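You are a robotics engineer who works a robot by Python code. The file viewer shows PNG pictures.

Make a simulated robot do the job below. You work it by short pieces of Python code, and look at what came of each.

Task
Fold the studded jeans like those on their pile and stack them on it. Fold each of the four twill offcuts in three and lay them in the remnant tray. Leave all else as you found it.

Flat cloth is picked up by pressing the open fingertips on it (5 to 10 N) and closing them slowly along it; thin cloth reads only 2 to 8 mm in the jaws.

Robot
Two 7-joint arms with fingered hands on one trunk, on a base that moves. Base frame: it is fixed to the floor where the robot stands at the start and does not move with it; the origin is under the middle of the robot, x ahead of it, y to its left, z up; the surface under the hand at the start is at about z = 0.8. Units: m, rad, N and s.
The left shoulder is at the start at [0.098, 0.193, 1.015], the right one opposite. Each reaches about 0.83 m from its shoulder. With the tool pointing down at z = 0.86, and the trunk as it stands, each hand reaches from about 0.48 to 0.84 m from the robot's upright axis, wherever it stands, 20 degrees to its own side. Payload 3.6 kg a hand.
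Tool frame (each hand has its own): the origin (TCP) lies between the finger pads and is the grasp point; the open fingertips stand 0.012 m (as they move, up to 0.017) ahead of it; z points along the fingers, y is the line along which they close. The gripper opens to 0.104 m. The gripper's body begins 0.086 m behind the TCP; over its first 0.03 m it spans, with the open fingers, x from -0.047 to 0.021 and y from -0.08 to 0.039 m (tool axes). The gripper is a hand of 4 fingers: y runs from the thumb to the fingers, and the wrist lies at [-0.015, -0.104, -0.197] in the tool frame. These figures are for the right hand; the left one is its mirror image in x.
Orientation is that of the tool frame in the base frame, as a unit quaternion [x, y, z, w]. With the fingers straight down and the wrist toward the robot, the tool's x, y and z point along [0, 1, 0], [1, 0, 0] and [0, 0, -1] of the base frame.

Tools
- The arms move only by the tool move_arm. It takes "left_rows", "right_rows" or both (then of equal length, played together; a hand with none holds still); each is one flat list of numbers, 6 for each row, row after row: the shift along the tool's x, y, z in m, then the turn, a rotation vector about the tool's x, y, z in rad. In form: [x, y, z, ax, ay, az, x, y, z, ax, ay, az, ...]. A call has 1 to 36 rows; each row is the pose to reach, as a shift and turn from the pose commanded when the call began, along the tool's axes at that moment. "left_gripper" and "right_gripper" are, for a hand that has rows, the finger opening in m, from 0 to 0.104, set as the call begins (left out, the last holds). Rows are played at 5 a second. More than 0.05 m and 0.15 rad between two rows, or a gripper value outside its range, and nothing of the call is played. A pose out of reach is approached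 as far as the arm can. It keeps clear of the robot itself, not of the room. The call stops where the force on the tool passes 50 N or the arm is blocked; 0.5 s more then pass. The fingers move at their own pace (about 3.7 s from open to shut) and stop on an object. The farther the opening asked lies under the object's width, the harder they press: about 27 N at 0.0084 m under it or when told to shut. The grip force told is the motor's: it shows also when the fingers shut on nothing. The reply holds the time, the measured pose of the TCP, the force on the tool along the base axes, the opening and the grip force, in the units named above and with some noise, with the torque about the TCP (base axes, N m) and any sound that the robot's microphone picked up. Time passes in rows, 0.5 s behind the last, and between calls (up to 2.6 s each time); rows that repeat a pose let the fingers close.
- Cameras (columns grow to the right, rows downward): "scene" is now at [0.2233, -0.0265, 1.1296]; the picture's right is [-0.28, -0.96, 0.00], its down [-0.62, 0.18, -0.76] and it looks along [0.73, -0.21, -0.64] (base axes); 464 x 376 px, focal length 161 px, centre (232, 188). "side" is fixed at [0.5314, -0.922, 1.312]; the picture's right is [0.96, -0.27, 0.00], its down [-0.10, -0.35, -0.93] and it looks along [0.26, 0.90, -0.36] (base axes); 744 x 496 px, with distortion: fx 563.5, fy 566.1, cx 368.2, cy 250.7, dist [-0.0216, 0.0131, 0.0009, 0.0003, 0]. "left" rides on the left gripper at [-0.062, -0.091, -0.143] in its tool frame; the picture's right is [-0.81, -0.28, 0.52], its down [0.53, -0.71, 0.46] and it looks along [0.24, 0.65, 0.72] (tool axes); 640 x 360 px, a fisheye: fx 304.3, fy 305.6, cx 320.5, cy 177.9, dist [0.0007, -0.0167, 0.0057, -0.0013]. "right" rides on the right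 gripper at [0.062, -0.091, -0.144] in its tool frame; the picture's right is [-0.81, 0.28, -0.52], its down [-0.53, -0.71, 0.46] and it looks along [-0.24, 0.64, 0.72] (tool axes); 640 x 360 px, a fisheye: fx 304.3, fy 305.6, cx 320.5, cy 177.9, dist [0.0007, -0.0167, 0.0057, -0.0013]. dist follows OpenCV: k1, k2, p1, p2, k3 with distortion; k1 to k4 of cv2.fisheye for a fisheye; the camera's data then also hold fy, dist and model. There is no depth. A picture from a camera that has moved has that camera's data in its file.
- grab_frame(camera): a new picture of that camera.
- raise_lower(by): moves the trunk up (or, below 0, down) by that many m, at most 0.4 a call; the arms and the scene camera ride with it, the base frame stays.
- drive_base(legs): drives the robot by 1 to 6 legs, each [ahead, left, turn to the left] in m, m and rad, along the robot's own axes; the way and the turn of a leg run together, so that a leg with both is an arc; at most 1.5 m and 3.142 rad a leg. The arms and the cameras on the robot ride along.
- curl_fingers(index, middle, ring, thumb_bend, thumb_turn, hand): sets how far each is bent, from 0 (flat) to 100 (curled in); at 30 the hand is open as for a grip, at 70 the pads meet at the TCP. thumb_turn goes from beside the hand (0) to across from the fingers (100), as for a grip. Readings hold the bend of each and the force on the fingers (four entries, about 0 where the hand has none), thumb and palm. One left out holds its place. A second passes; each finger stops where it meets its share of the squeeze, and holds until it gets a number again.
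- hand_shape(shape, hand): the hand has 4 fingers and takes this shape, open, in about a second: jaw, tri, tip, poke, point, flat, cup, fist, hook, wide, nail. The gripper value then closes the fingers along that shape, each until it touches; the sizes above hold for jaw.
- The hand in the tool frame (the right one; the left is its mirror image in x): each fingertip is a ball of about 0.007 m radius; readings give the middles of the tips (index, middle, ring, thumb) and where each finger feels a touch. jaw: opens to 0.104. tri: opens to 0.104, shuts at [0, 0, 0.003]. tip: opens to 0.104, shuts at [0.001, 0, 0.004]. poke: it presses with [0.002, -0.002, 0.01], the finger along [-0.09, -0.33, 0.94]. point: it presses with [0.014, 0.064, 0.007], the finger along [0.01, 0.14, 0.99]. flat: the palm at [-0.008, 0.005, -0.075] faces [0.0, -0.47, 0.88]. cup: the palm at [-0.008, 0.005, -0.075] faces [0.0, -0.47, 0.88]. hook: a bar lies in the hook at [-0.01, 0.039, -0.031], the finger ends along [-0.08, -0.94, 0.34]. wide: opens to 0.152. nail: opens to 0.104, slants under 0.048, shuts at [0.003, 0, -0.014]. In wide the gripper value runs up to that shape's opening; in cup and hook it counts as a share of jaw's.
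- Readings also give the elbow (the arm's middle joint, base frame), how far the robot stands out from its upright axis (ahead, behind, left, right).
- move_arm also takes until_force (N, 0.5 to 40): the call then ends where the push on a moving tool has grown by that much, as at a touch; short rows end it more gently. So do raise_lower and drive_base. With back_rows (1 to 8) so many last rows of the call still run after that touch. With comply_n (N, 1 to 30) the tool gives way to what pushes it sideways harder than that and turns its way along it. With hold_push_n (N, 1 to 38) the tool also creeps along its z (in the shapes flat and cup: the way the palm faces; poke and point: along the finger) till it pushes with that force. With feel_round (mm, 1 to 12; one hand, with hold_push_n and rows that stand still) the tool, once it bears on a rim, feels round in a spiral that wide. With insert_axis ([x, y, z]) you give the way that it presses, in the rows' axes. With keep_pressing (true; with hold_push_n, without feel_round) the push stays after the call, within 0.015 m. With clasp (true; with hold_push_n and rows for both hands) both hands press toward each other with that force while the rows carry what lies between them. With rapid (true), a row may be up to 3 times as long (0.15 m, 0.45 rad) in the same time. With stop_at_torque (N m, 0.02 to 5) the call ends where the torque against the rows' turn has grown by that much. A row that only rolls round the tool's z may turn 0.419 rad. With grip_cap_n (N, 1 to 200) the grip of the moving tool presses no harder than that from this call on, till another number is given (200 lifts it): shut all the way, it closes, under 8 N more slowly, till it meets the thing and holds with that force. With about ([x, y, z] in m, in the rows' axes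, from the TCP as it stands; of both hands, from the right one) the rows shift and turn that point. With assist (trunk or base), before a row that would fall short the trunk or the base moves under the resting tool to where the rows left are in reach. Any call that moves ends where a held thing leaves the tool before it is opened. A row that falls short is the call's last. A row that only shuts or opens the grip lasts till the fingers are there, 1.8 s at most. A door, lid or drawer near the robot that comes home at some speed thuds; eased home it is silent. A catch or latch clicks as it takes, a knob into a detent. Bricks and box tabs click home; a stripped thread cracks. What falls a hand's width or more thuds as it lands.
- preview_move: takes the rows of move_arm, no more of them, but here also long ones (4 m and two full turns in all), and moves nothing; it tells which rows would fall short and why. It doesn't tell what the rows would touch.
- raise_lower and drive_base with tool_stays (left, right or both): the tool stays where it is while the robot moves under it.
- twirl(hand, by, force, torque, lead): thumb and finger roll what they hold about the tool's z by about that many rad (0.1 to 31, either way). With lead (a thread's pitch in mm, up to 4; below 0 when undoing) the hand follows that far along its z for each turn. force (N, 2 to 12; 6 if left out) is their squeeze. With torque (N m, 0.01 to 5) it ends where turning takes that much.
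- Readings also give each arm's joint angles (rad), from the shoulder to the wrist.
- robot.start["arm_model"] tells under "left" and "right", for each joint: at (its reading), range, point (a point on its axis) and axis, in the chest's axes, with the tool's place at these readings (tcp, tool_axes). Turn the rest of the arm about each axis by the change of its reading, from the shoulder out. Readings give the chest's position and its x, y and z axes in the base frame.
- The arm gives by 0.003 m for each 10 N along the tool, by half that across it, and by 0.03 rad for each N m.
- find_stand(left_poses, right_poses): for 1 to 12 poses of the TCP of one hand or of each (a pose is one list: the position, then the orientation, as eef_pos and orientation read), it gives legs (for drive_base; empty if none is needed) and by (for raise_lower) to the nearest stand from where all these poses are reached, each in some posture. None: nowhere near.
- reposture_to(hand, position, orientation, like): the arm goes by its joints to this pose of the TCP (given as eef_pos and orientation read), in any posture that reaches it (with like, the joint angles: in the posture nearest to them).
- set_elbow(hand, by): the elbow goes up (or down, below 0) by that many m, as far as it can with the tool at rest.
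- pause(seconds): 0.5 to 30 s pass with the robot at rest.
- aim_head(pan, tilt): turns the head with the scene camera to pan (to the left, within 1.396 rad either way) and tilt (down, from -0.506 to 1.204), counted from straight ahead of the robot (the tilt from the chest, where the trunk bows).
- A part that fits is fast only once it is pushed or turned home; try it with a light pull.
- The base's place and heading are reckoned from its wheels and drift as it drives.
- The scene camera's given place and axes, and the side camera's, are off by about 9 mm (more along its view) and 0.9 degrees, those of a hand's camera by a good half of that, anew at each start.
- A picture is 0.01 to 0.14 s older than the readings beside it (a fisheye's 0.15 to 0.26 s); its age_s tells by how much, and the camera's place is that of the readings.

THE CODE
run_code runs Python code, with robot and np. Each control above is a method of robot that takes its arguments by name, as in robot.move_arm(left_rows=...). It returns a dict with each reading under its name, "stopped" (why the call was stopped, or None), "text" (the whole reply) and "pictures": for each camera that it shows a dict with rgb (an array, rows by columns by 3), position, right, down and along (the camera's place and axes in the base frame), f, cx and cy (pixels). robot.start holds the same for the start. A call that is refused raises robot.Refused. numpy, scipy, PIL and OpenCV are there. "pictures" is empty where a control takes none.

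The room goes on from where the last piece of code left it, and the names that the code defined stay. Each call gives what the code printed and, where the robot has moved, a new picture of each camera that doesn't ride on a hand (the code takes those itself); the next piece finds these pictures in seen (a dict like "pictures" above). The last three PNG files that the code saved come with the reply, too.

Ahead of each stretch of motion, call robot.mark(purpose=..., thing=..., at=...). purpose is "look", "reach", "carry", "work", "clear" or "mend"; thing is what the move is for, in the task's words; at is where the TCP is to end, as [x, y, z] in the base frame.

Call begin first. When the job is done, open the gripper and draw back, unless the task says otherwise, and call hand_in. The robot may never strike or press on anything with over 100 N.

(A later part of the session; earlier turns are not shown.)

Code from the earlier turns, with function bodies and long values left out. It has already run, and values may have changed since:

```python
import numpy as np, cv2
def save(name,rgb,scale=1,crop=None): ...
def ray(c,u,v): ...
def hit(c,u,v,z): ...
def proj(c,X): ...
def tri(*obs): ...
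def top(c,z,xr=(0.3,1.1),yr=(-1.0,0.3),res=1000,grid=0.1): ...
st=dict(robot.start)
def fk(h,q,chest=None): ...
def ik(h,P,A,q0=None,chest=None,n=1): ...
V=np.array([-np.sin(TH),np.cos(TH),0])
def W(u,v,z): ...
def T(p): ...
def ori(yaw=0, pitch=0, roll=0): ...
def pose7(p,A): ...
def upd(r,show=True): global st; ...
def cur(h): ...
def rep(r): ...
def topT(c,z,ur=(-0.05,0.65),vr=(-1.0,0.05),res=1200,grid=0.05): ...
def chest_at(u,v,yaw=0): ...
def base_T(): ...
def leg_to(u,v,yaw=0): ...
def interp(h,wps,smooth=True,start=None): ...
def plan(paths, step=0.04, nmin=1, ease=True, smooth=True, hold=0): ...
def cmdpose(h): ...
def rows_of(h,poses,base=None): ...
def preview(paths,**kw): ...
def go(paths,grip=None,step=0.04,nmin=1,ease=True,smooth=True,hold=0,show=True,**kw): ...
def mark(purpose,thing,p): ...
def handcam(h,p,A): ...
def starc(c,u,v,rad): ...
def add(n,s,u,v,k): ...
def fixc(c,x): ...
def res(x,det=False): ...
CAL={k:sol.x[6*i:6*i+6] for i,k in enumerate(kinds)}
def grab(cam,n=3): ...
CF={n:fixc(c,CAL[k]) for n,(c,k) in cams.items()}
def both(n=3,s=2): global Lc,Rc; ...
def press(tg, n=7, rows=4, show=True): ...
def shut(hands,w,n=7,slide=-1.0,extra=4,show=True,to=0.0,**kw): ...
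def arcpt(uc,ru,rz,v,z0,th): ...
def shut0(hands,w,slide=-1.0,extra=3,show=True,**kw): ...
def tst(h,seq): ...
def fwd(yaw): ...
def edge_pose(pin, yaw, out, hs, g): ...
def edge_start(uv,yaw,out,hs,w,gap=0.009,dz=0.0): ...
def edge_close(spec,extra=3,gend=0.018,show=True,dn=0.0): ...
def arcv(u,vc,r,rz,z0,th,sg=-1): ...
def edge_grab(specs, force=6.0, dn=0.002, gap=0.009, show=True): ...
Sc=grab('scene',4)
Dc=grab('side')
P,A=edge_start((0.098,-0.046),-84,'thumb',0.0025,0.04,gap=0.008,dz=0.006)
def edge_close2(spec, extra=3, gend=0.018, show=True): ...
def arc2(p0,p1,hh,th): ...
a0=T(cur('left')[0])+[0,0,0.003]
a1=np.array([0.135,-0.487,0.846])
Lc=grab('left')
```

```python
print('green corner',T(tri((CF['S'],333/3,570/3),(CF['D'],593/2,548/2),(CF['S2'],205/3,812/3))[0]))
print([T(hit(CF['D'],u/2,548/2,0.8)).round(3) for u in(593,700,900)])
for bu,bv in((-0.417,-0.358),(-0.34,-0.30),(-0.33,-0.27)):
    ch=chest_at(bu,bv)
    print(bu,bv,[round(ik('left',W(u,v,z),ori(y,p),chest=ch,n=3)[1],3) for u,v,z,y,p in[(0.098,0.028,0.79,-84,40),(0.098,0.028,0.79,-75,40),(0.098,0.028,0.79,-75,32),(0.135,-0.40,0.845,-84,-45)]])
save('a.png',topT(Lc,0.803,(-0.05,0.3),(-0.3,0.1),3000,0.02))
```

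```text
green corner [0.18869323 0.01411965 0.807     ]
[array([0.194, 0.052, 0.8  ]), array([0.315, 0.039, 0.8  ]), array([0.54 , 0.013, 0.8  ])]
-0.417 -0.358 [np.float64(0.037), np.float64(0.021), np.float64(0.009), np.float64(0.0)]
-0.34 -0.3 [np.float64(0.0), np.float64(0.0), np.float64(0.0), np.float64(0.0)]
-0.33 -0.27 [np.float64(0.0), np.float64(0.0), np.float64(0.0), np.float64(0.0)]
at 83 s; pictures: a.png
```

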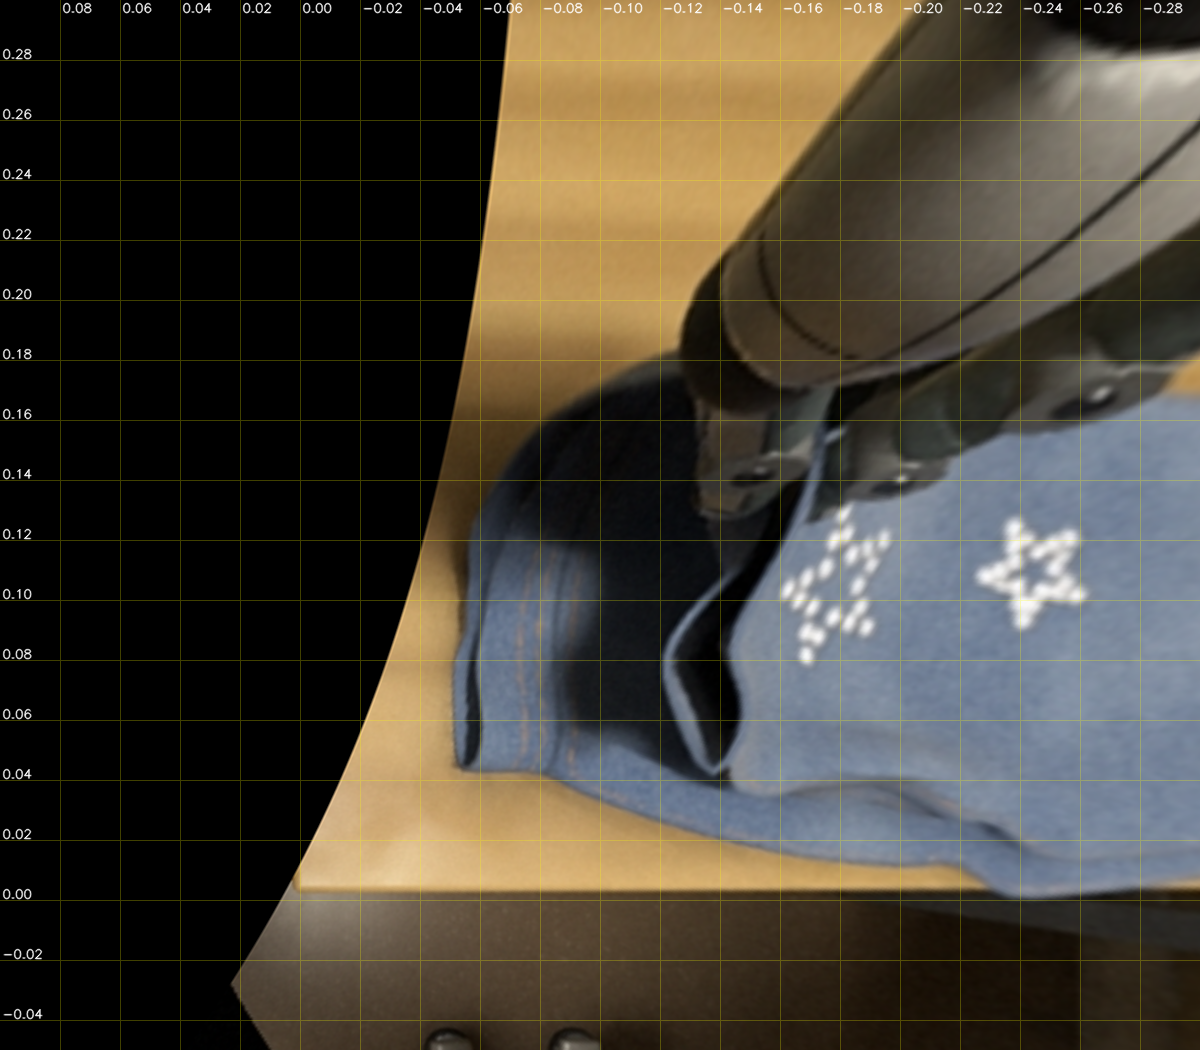

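```python
mark('mend','studded jeans',W(0.1,0.007,0.82))
r=upd(robot.drive_base(legs=[leg_to(-0.345,-0.305)],tool_stays='left'),False); print(base_T())
r=go({'left':[(W(0.103,-0.085,0.85),ori(-85,16)),(W(0.102,-0.078,0.8225),ori(-85,16))]},step=0.02)
r=go({'left':[(W(0.101,-0.04,0.8205),ori(-86,16)),(W(0.1,0.006,0.8205),ori(-87,16))]},step=0.015)
Lc=grab('left'); save('b.png',Lc['rgb'],2); save('a.png',topT(Lc,0.803,(-0.05,0.25),(-0.2,0.1),3000,0.02))
```

```text
(np.float64(-0.3462966461000537), np.float64(-0.3096088062375716), np.float64(-0.34377467707849424))
t 86.5 stopped: None
  left uvz [ 0.102 -0.079  0.823] F [0.0, 0.0, 1.8] w 0.0 g 27.1 q [1.01, 1.08, -0.71, 1.62, 2.05, -1.15, -1.39] elb [-0.17  0.15  1.03]
  right uvz [ 0.16  -0.689  0.971] F [0.1, 0.2, 0.1] w 0.0486 g 0.0 q [1.32, 1.44, -0.73, 1.89, 1.35, -1.07, 0.26] elb [-0.22 -0.81  1.14]
   ["left joints allow a turn about the tool's z of: [2.269, -0.698]"]
  err left [ 0.     -0.0007  0.0003] 0.005
t 88.2 stopped: None
  left uvz [0.1   0.007 0.821] F [-1.0, -0.5, 2.4] w 0.0 g 27.8 q [1.02, 1.13, -0.68, 1.37, 2.17, -1.35, -1.62] elb [-0.18  0.16  1.04]
  right uvz [ 0.16  -0.689  0.971] F [0.2, 0.1, 0.0] w 0.0486 g 0.1 q [1.32, 1.44, -0.73, 1.89, 1.35, -1.07, 0.26] elb [-0.22 -0.81  1.14]
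   ["left joints allow a turn about the tool's z of: [1.745, -1.047]"]
  err left [-0.0002  0.0009  0.0008] 0.01
at 88 s; pictures: scene, side, b.png, a.png
```

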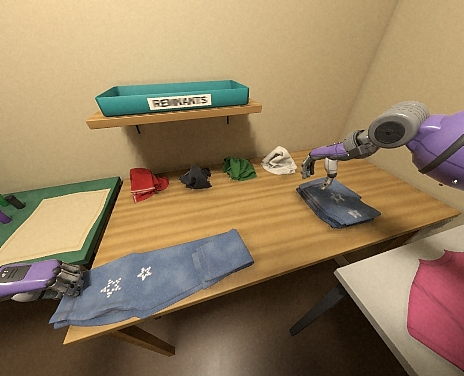

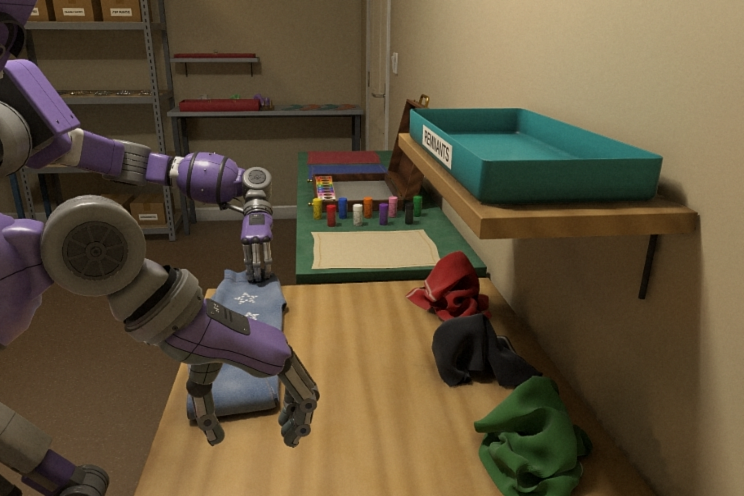

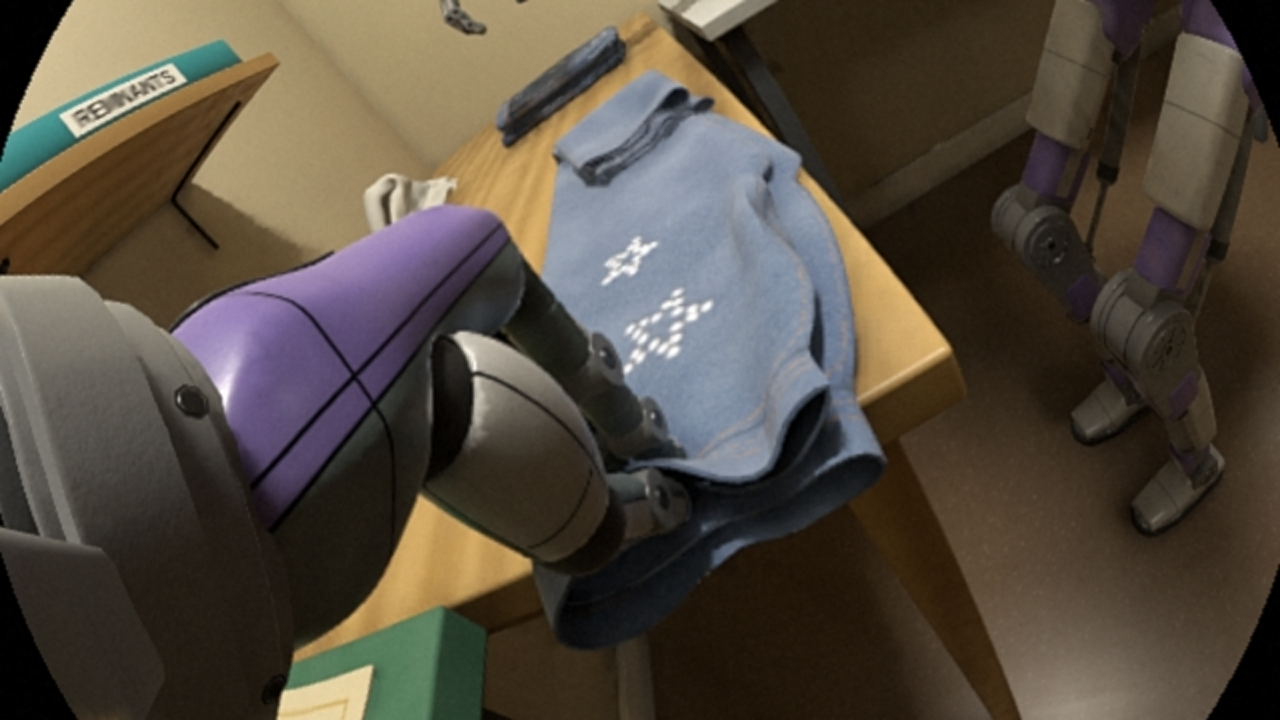

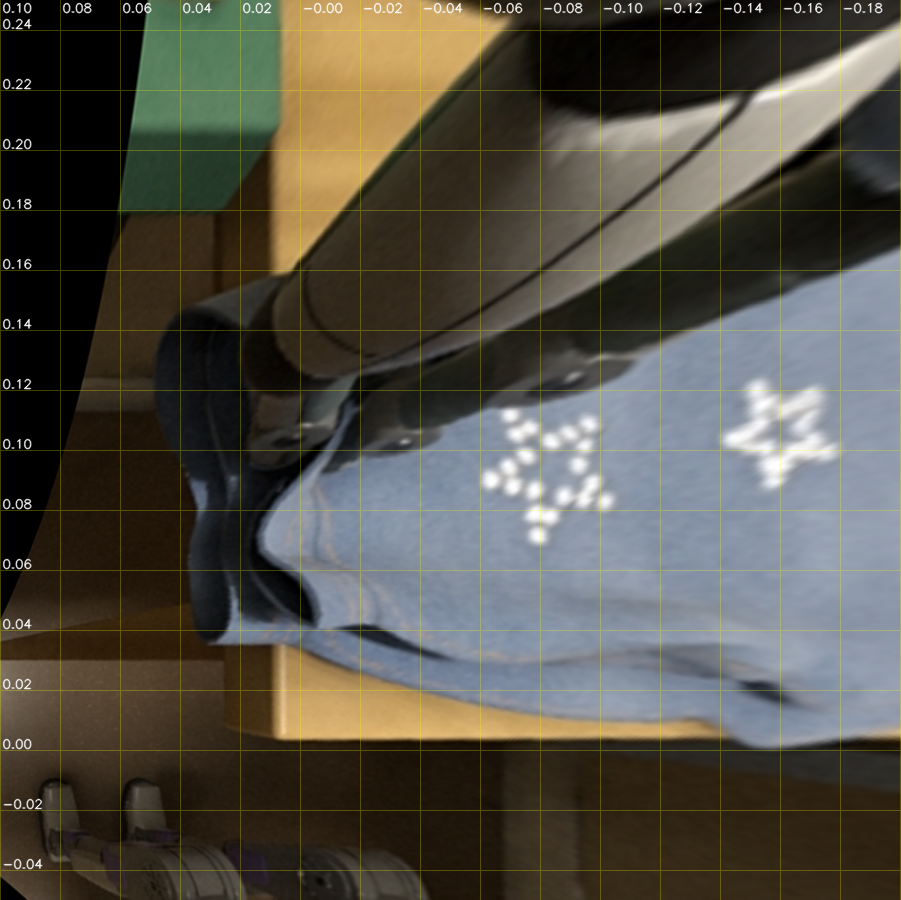

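```python
def pin_pose(pin,yaw,pitch,g,s=1):
    A=ori(yaw,pitch); return pin-A@np.array([0,s*g/2,0.0035]),A
def play(poses,grip=None,show=True,**kw):
    a={h+'_rows':rows_of(h,p) for h,p in poses.items()}
    if grip: a.update({h+'_gripper':g for h,g in grip.items()})
    return upd(robot.move_arm(**a,**kw),show)
pin=W(0.1,0.006,0.8165); w=0.052
seq=[pin_pose(pin,-87,p,min(w,0.0056*(i+1))+0.0125) for i,p in enumerate([13,9,6,4,4,4,4,6,11,18,25,32,37,40])]
mark('reach','studded jeans',seq[-1][0])
r=play({'left':seq},grip={'left':w})
Lc=grab('left'); save('a.png',Lc['rgb'],4,(230,120,500,340))
```

```text
t 91.4 stopped: None
  left uvz [0.099 0.033 0.797] F [-1.6, 2.2, 1.6] w 0.0522 g 0.0 q [1.1, 0.86, -0.6, 0.66, 2.33, -1.81, -2.02] elb [-0.13  0.11  1.  ]
  right uvz [ 0.16  -0.689  0.971] F [0.1, 0.2, 0.1] w 0.0486 g 0.0 q [1.32, 1.44, -0.73, 1.89, 1.35, -1.07, 0.26] elb [-0.22 -0.81  1.14]
   ["left joints allow a turn about the tool's z of: [0.175, -1.571]"]
at 91 s; pictures: scene, side, a.png
```

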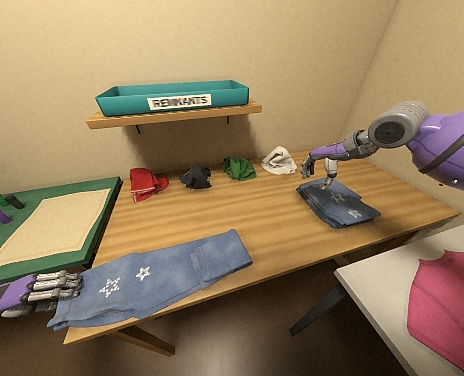

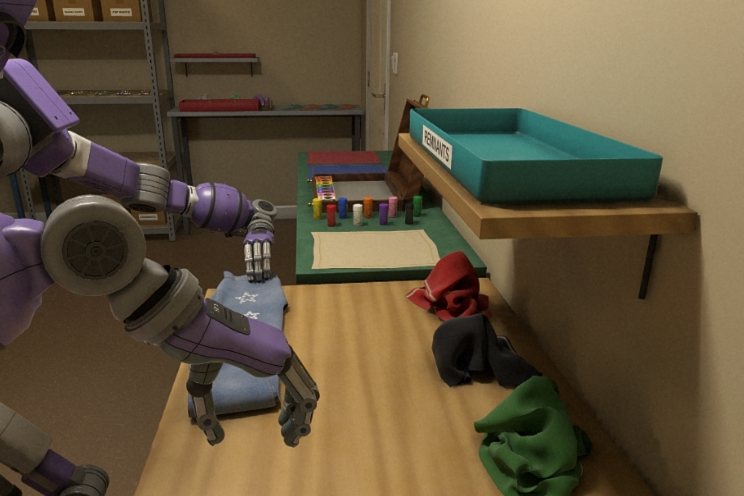

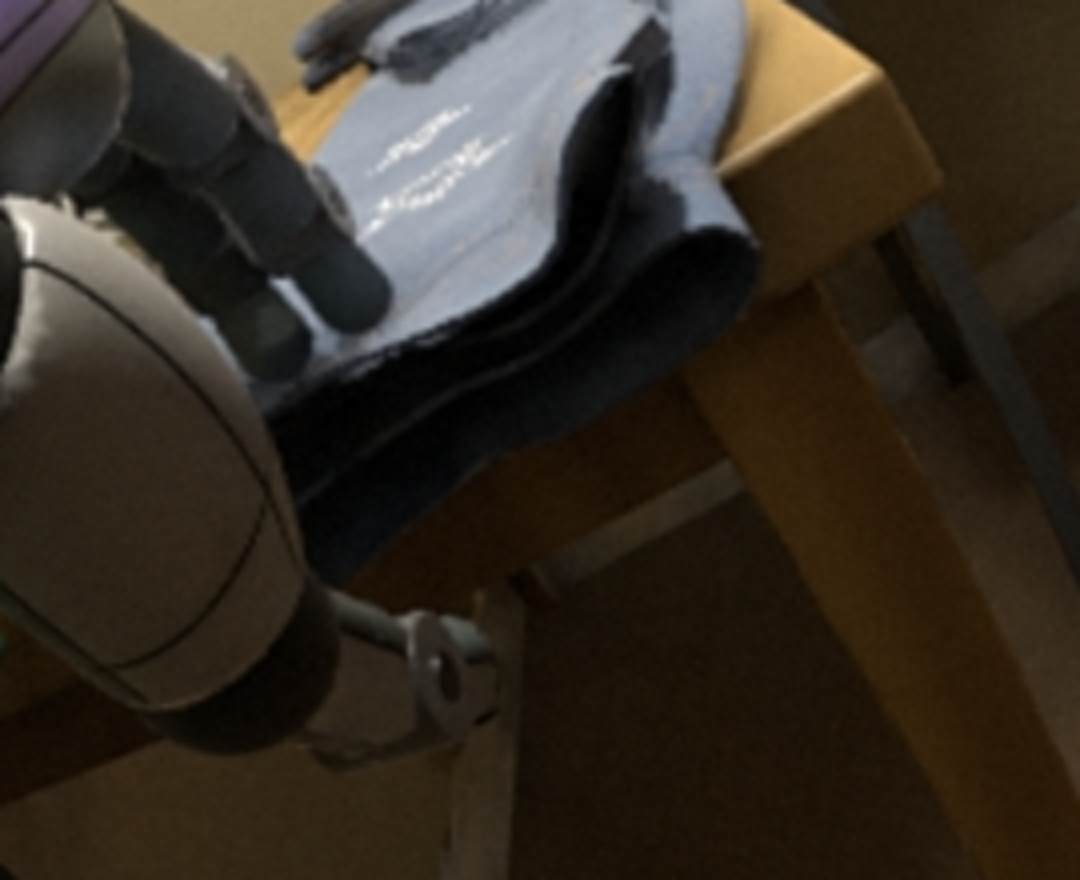

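```python
cprev=fixc(handcam('left',W(0.0998,0.0069,0.8213),ori(-87,16)),CAL['left'])
X,e=tri((cprev,735/2,550/2),(Lc,230+510/4,120+455/4)); print(T(X),e)
X,e=tri((cprev,948/2,347/2),(Lc,230+876/4,120+72/4)); print('table corner',T(X),e)
for v in (0.02,0.03,0.04):
    for z in (0.78,0.79,0.80): print(v,z,((proj(Lc,W(0.1,v,z))-[230,120])*4).round())
```

```text
[0.08779971 0.018909   0.7808    ] [0.0038, 0.0038]
table corner [0.00380629 0.00274993 0.7976    ] [0.0001, 0.0001]
0.02 0.78 [426. 505.]
0.02 0.79 [391. 458.]
0.02 0.8 [355. 409.]
0.03 0.78 [419. 537.]
0.03 0.79 [382. 488.]
0.03 0.8 [344. 438.]
0.04 0.78 [410. 572.]
0.04 0.79 [371. 521.]
0.04 0.8 [331. 469.]
at 91 s; pictures: none, as the robot has not moved
```

```python
pin=W(0.1,0.004,0.816)
seq=[pin_pose(pin,y,p,max(0.018,0.0665-0.0056*(i+1))) for i,(y,p) in enumerate([(-85,46),(-83,51),(-82,53),(-82,53),(-82,53),(-82,52),(-82,50),(-83,47),(-84,44),(-84,42),(-84,42),(-84,42)])]
pv=robot.preview_move(left_rows=rows_of('left',seq)); print(pv['text'])
if 'every row' in pv['text']:
    r=play({'left':seq},grip={'left':0.0}); print(st['left_fingertips'],st['left_finger forces'])
    Lc=grab('left'); save('a.png',Lc['rgb'],4,(230,120,500,340))
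```

```text
every row is in reach
left fingertips at the last pose, as now bent (base frame): [[0.592, 0.201, 0.832], [0.609, 0.2, 0.832], [0.626, 0.201, 0.835], [0.601, 0.252, 0.788]]
t 94.2 stopped: None
  left uvz [0.099 0.012 0.814] F [-1.4, 0.6, 6.5] w 0.0 g 26.5 q [0.97, 0.95, -0.57, 0.92, 2.46, -1.64, -1.92] elb [-0.16  0.13  1.  ]
  right uvz [ 0.159 -0.689  0.971] F [0.2, -0.2, 0.0] w 0.0486 g 0.0 q [1.33, 1.44, -0.73, 1.89, 1.35, -1.07, 0.26] elb [-0.22 -0.81  1.13]
   ['left_mean force: [-1.22, 0.62, 5.28]', 'right_mean force: [0.24, -0.13, -0.03]', "left joints allow a turn about the tool's z of: [1.222, -1.571]"]
[[-0.0073, 0.0088, 0.0047], [0.012, 0.007, 0.0046], [0.028, 0.0021, 0.0014], [0.0004, -0.0089, 0.0032]] [0.0, 0.0, 0.0, 0.0, 0.1, 0.0]
at 94 s; pictures: scene, side, a.png
```

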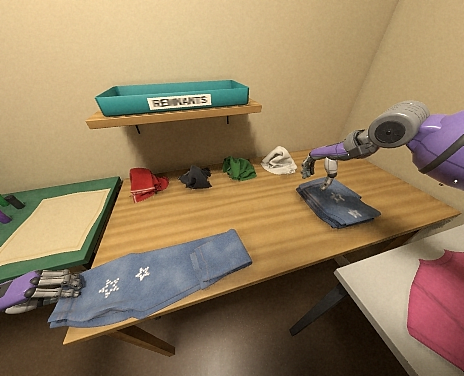

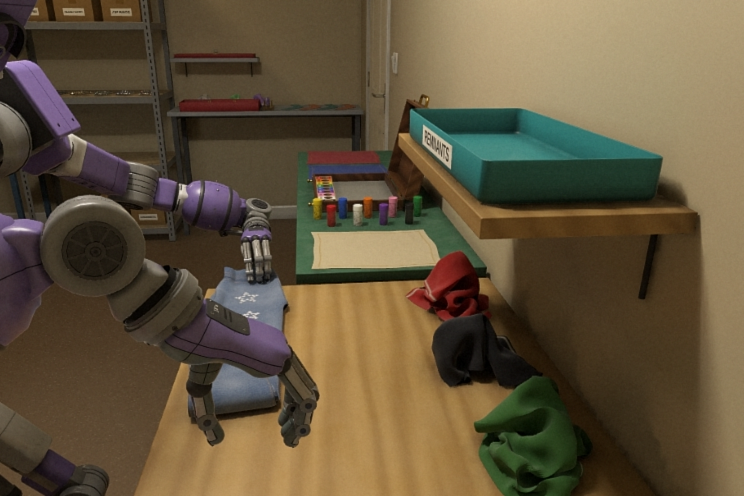

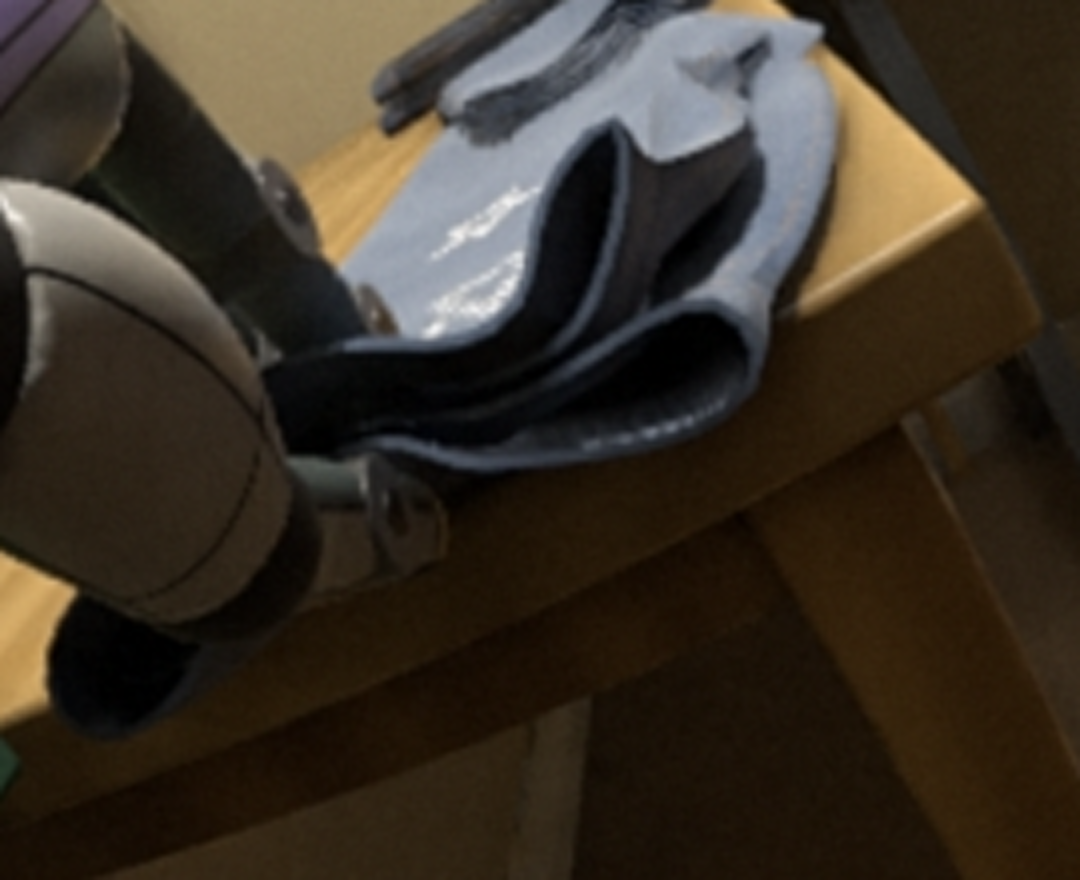

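```python
Sc=grab('scene',4); save('a.png',topT(Sc,0.815,(-0.03,0.25),(-0.55,0.08),2200))
Dc=grab('side'); save('c.png',topT(Dc,0.812,(-0.03,0.25),(-0.55,0.08),2200))
```

```text
at 94 s; pictures: a.png, c.png
```

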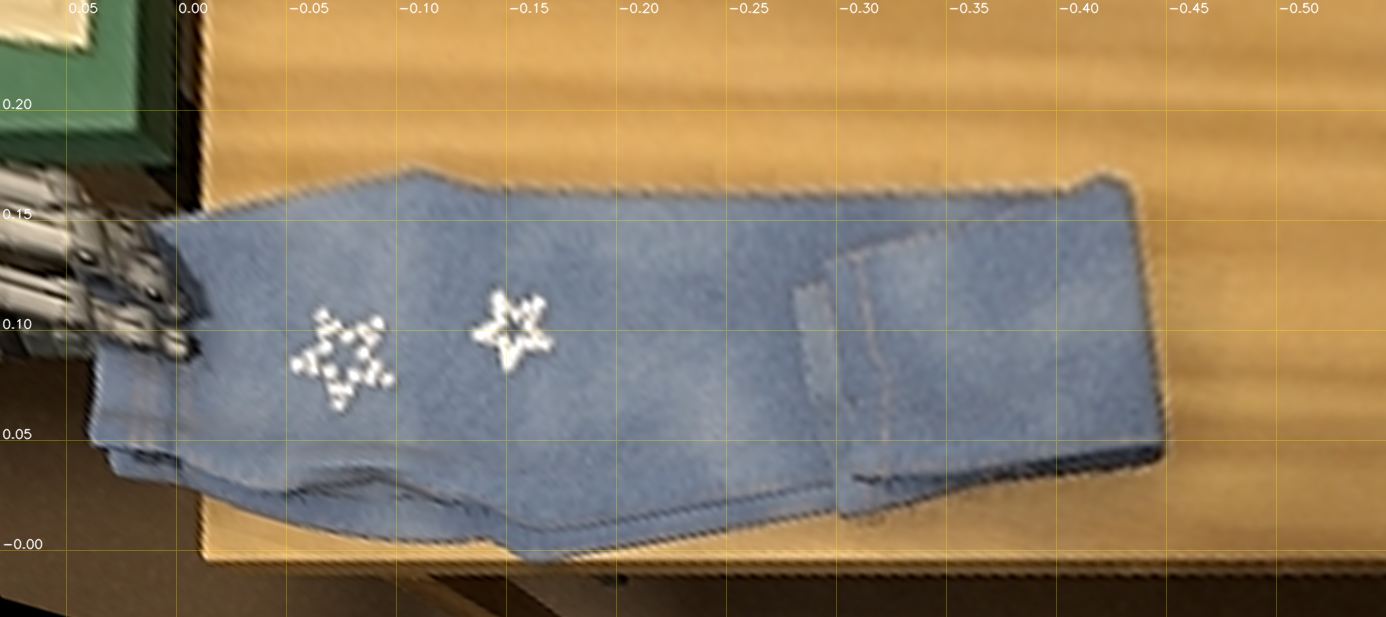

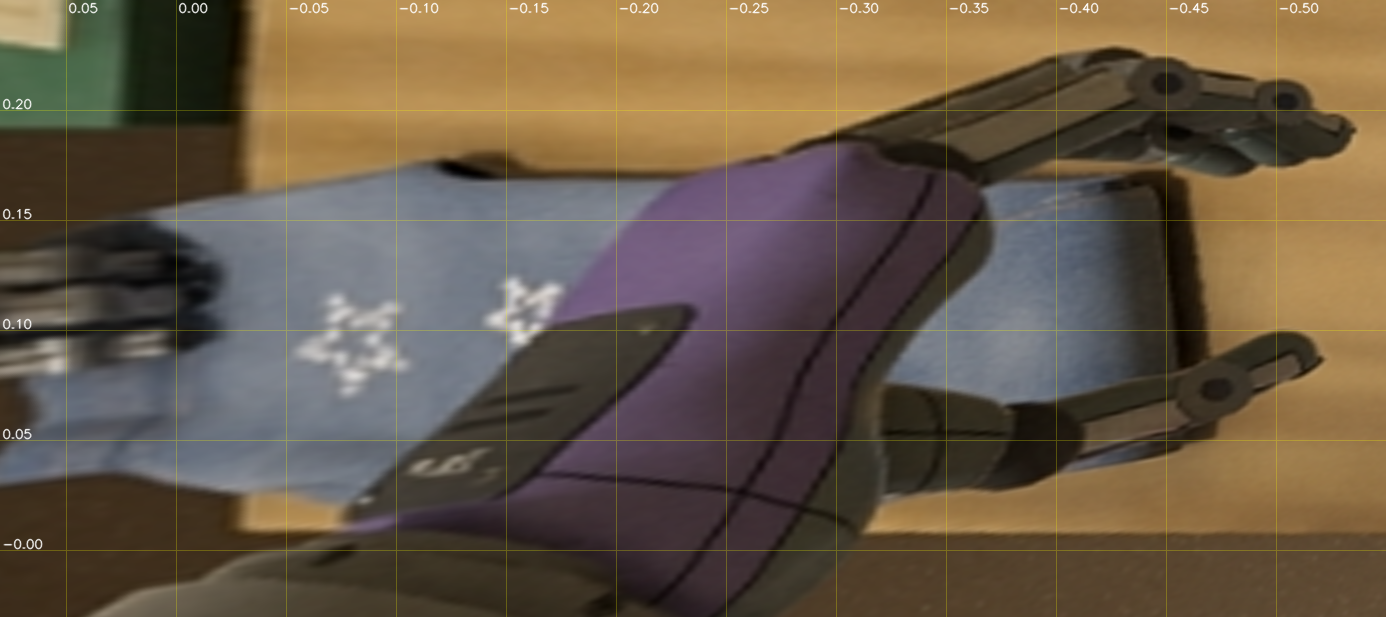

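```python
a0=np.array([0.099,0.010,0.819]); a1=np.array([0.15,-0.405,0.847])
pth={'left':[(arc2(a0,a1,0.175,t)-0.012*np.sin(np.radians(t))*V*(1 if t<90 else 0),ori(-83,42-t*0.48)) for t in (10,30,55,80,105,130,155)]+[(W(*a1),ori(-82,-44))]}
pv=preview(pth,step=0.035)
if 'every row' in pv['text']:
    mark('work','studded jeans',W(*a1))
    r=go(pth,step=0.035); both(); Sc=grab('scene'); save('c.png',Sc['rgb'],5,(110,170,290,320))
```

```text
18 rows: every row is in reach
left fingertips at the last pose, as now bent (base frame): [[0.576, -0.193, 0.835], [0.595, -0.193, 0.836], [0.611, -0.193, 0.842], [0.583, -0.183, 0.848]]
t 98.3 stopped: None
  left uvz [ 0.15  -0.405  0.844] F [-0.1, -1.4, 1.6] w 0.0 g 26.7 q [1.84, -0.27, -1.55, 0.79, 1.3, -1.59, -0.35] elb [ 0.01 -0.23  1.09]
  right uvz [ 0.16  -0.689  0.971] F [0.2, -0.3, 0.1] w 0.0486 g 0.1 q [1.32, 1.44, -0.73, 1.89, 1.35, -1.07, 0.26] elb [-0.22 -0.81  1.14]
   ["left joints allow a turn about the tool's z of: [0.175, -1.396]"]
  err left [ 0.0004  0.0005 -0.0029] 0.004
at 98 s; pictures: scene, side, a.png, b.png, c.png
```

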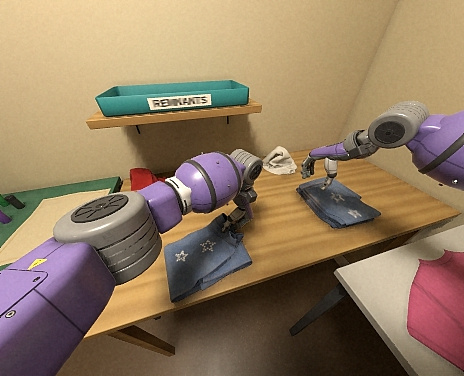

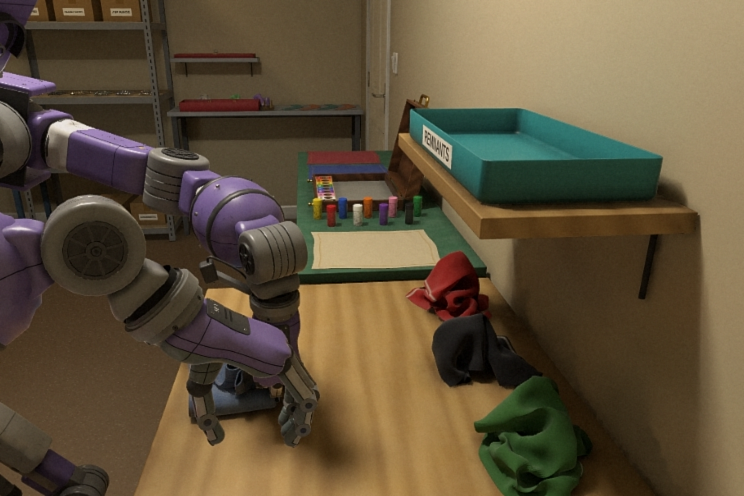

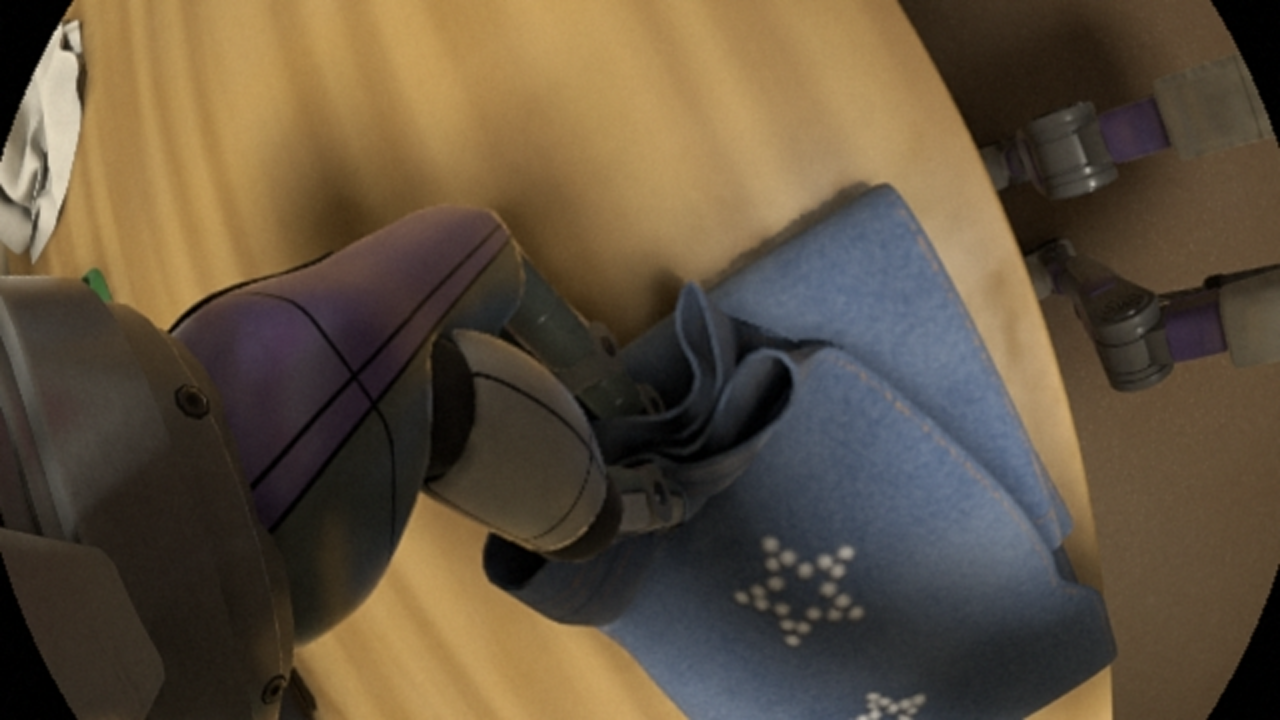

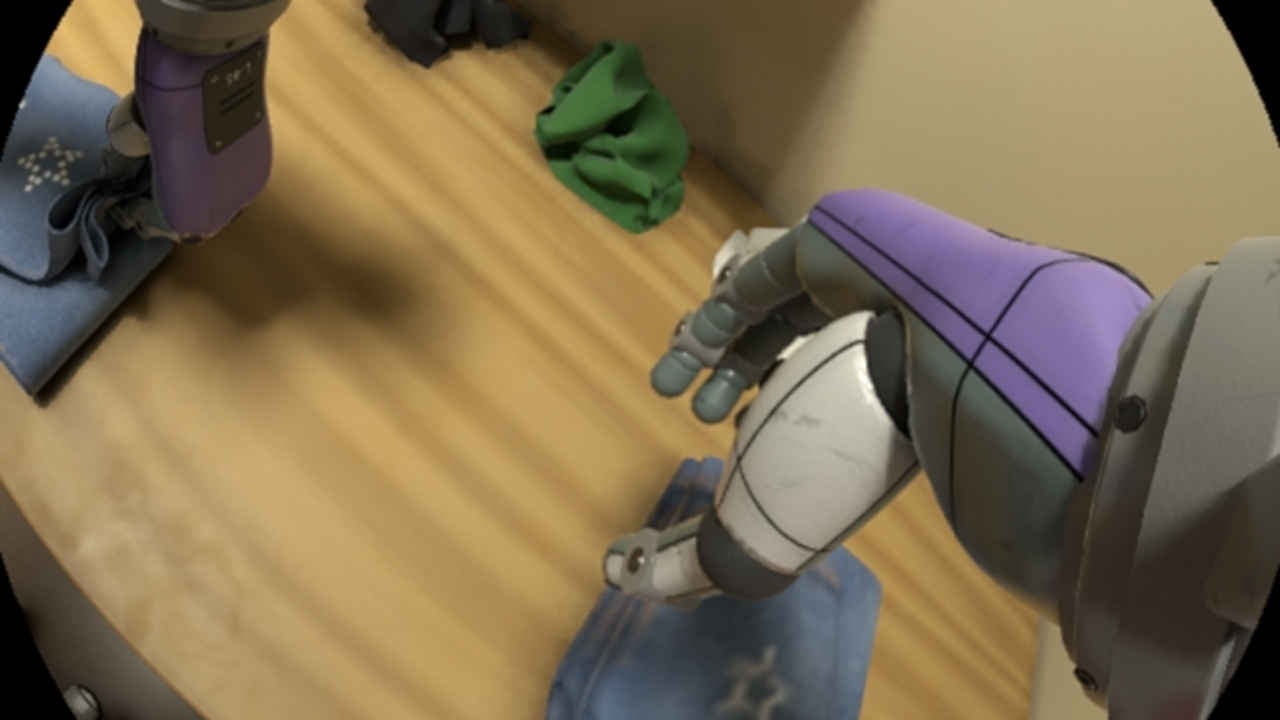

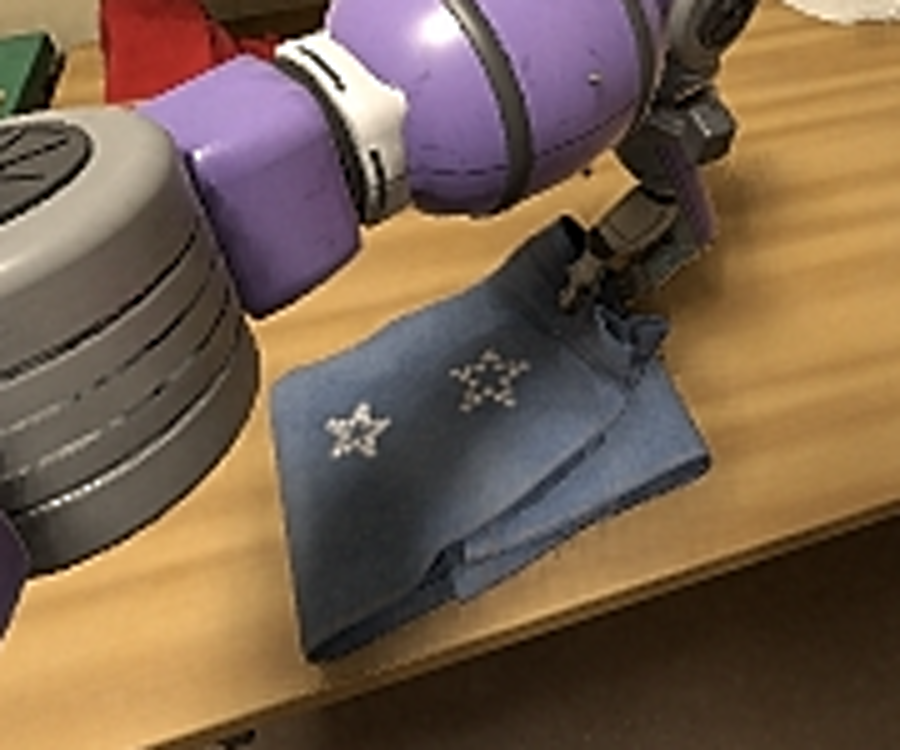

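```python
pth={'left':[(W(0.151,-0.413,0.844),ori(-80,-36)),(W(0.153,-0.436,0.842),ori(-76,-24)),(W(0.155,-0.468,0.842),ori(-70,-14)),(W(0.15,-0.47,0.88),ori(-60,-5))]}
pv=preview(pth,step=0.014)
if 'every row' in pv['text']:
    mark('clear','studded jeans',W(0.12,-0.2,0.95))
    r=go(pth,grip={'left':0.022},step=0.014,show=False)
    r=go({'left':[(W(0.15,-0.36,0.94),ori(-40,0)),(W(0.12,-0.13,0.95),ori(-10,0))]},grip={'left':0.06})
    both(); Sc=grab('scene'); save('c.png',topT(Sc,0.822,(-0.03,0.3),(-0.55,-0.1),2600))
```

```text
19 rows: every row is in reach
left fingertips at the last pose, as now bent (base frame): [[0.569, -0.264, 0.874], [0.583, -0.256, 0.875], [0.598, -0.246, 0.88], [0.568, -0.246, 0.878]]
t 105.0 stopped: None
  left uvz [ 0.12  -0.129  0.948] F [-0.2, -0.1, -0.2] w 0.0589 g 0.0 q [1.71, 1.14, -1.22, 2.33, 0.93, -1.32, 1.03] elb [-0.12  0.16  1.11]
  right uvz [ 0.16  -0.689  0.971] F [0.3, -0.2, 0.4] w 0.0486 g 0.1 q [1.32, 1.44, -0.73, 1.89, 1.35, -1.06, 0.26] elb [-0.22 -0.81  1.14]
   ["left joints allow a turn about the tool's z of: [3.84, -1.92]"]
  err left [-0.0004  0.001  -0.002 ] 0.011
at 105 s; pictures: scene, side, a.png, b.png, c.png
```

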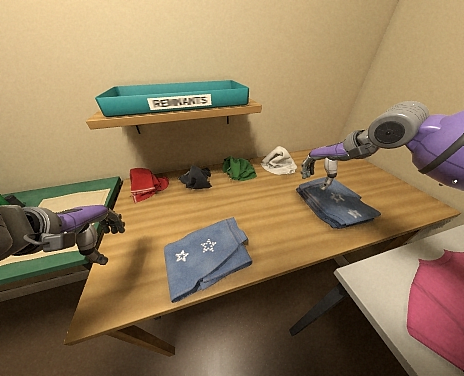

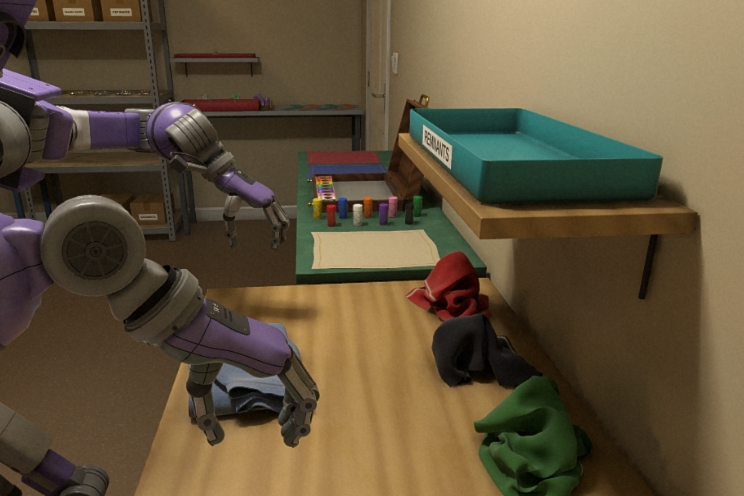

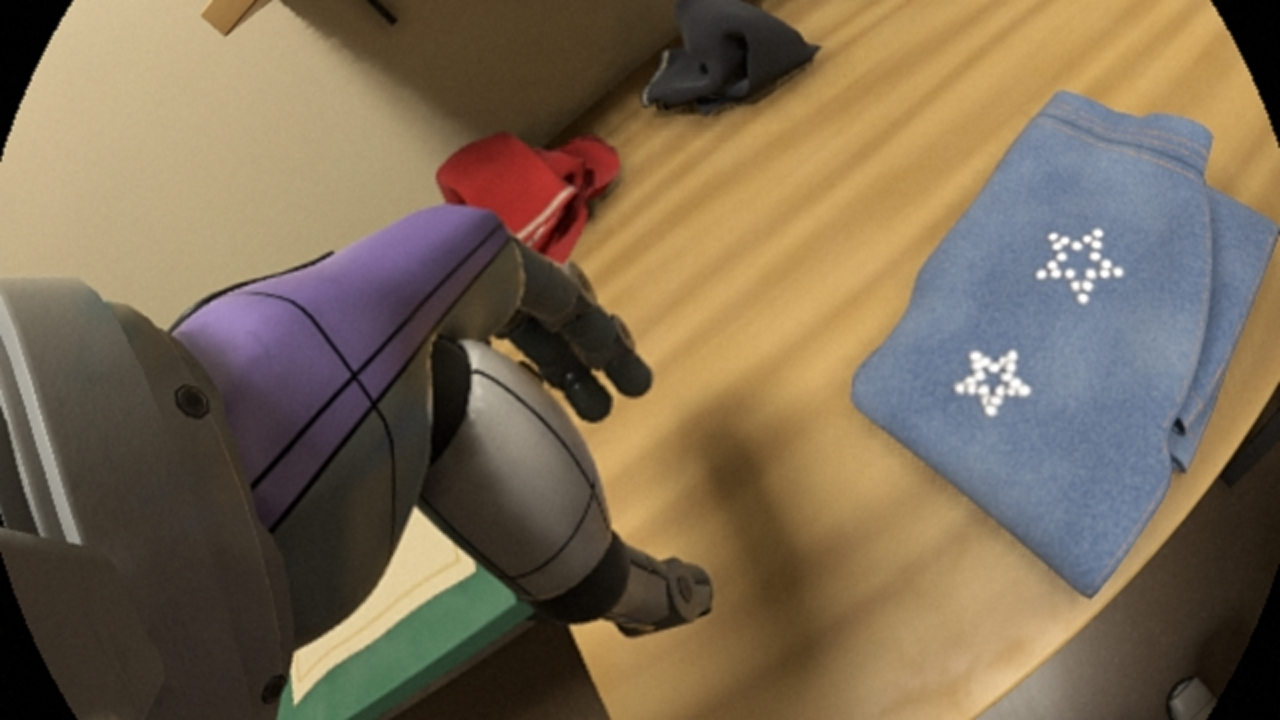

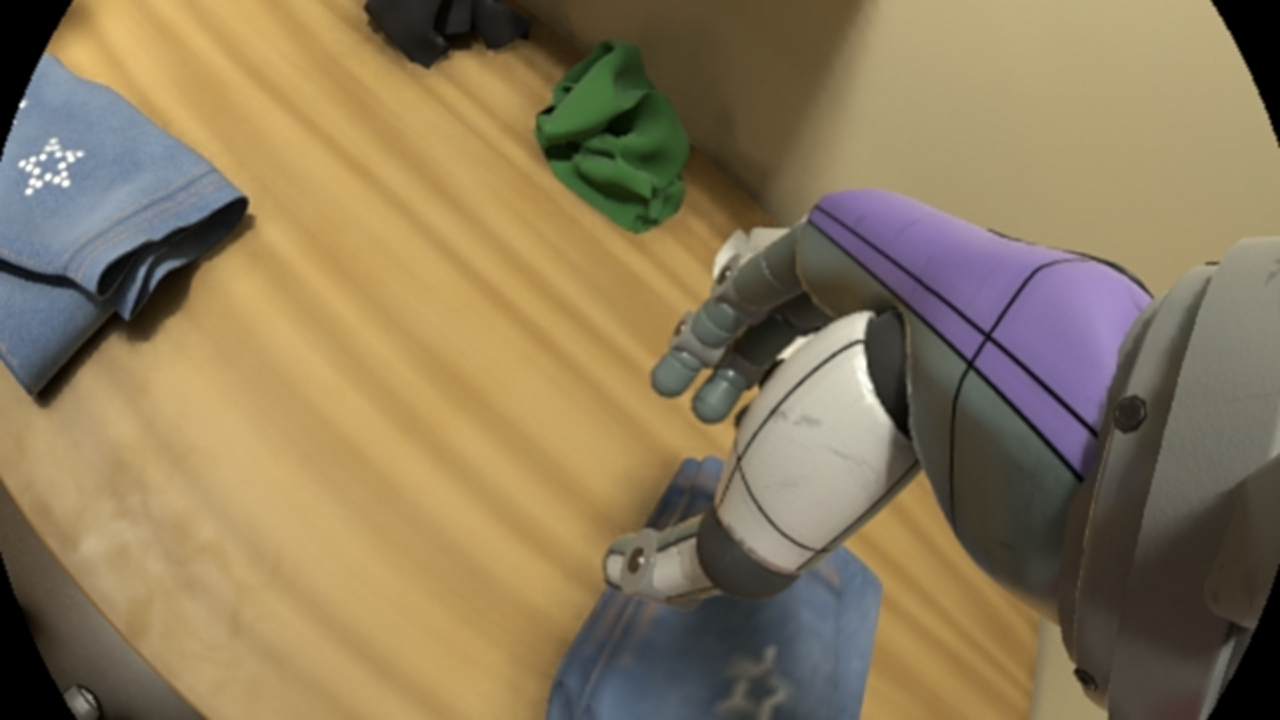

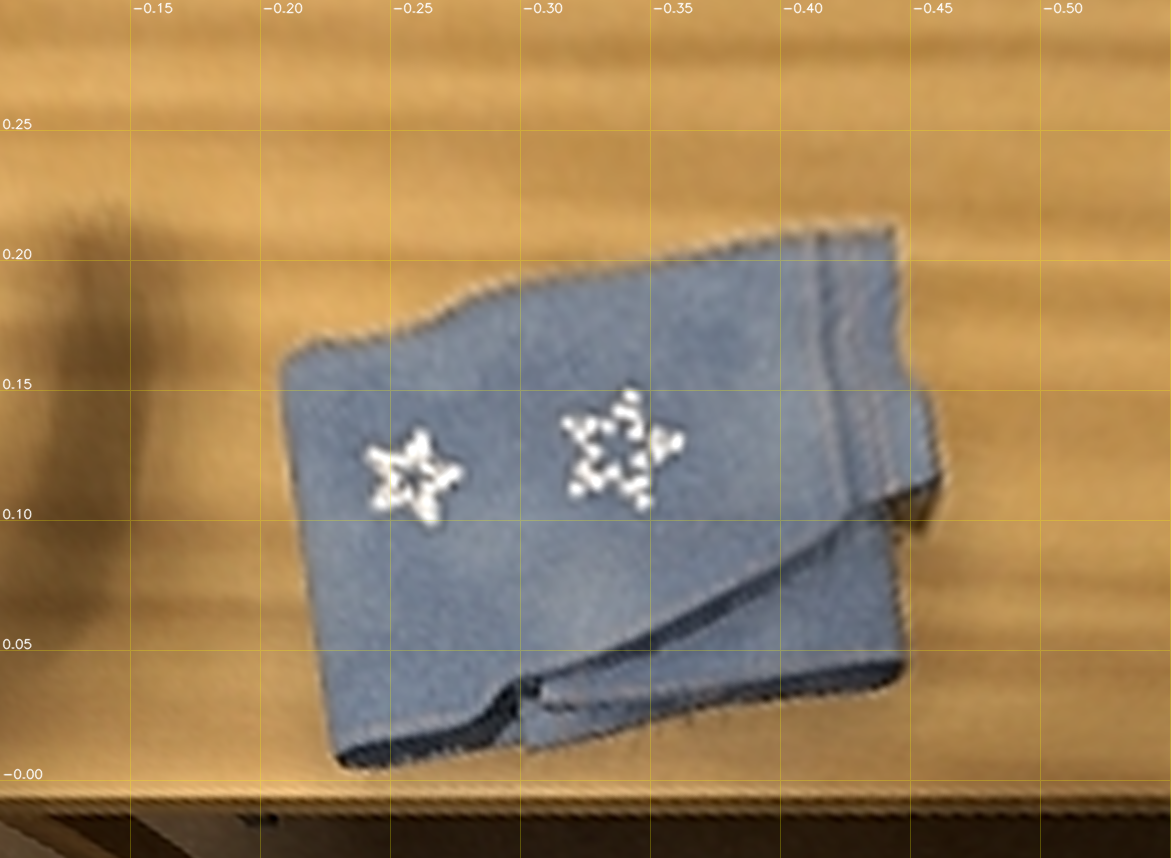

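```python
def edge_pose(pin,yaw,out,hs,g,cap=0.64):
    s=1 if out=='thumb' else -1
    p=s*np.degrees(np.arcsin(min(hs/g,cap))); A=ori(yaw,p)
    return pin-A@np.array([0,s*g/2,0.0035]),A
pin=W(0.123,-0.397,0.8295)
G0=edge_pose(pin+[0,0,0.005],-82,'fingers',0.022,0.0795); G1=edge_pose(pin,-82,'fingers',0.022,0.028)
print(T(G0[0]),T(G1[0]))
pv=preview({'right':[(W(0.14,-0.54,0.95),ori(-40,-8)),(G0[0]+[0,0,0.04],G0[1]),G0,G1,(W(0.12,-0.36,0.98),ori(-82,-15)),(W(0.12,-0.45,1.1),ori(-60,0))]})
for bu,bv in((-0.346,-0.31),(-0.27,-0.38),(-0.24,-0.4)):
    ch=chest_at(bu,bv)
    print(bu,bv,[round(ik('right',W(u,v,z),ori(y,p),chest=ch,n=3)[1],3) for u,v,z,y,p in[(0.07,-0.847,1.07,0,0),(0.245,-0.847,0.875,0,-30),(0.29,-0.847,0.875,0,-25),(0.29,-0.847,0.875,0,-10)]])
print(st['stands out'],st['chest position'])
```

```text
[ 0.12845089 -0.43578507  0.82686332] [ 0.12480887 -0.40987076  0.82322931]
30 rows: every row is in reach
right fingertips at the last pose, as now bent (base frame): [[0.563, -0.259, 1.096], [0.547, -0.265, 1.096], [0.532, -0.272, 1.1], [0.534, -0.201, 1.097]]
-0.346 -0.31 [np.float64(0.0), np.float64(0.025), np.float64(0.04), np.float64(0.009)]
-0.27 -0.38 [np.float64(0.0), np.float64(0.0), np.float64(0.0), np.float64(0.0)]
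-0.24 -0.4 [np.float64(0.0), np.float64(0.0), np.float64(0.0), np.float64(0.0)]
[0.57, 0.26, 0.53, 0.56] [0.1643, -0.0233, 1.1695]
at 105 s; pictures: scene, side
```

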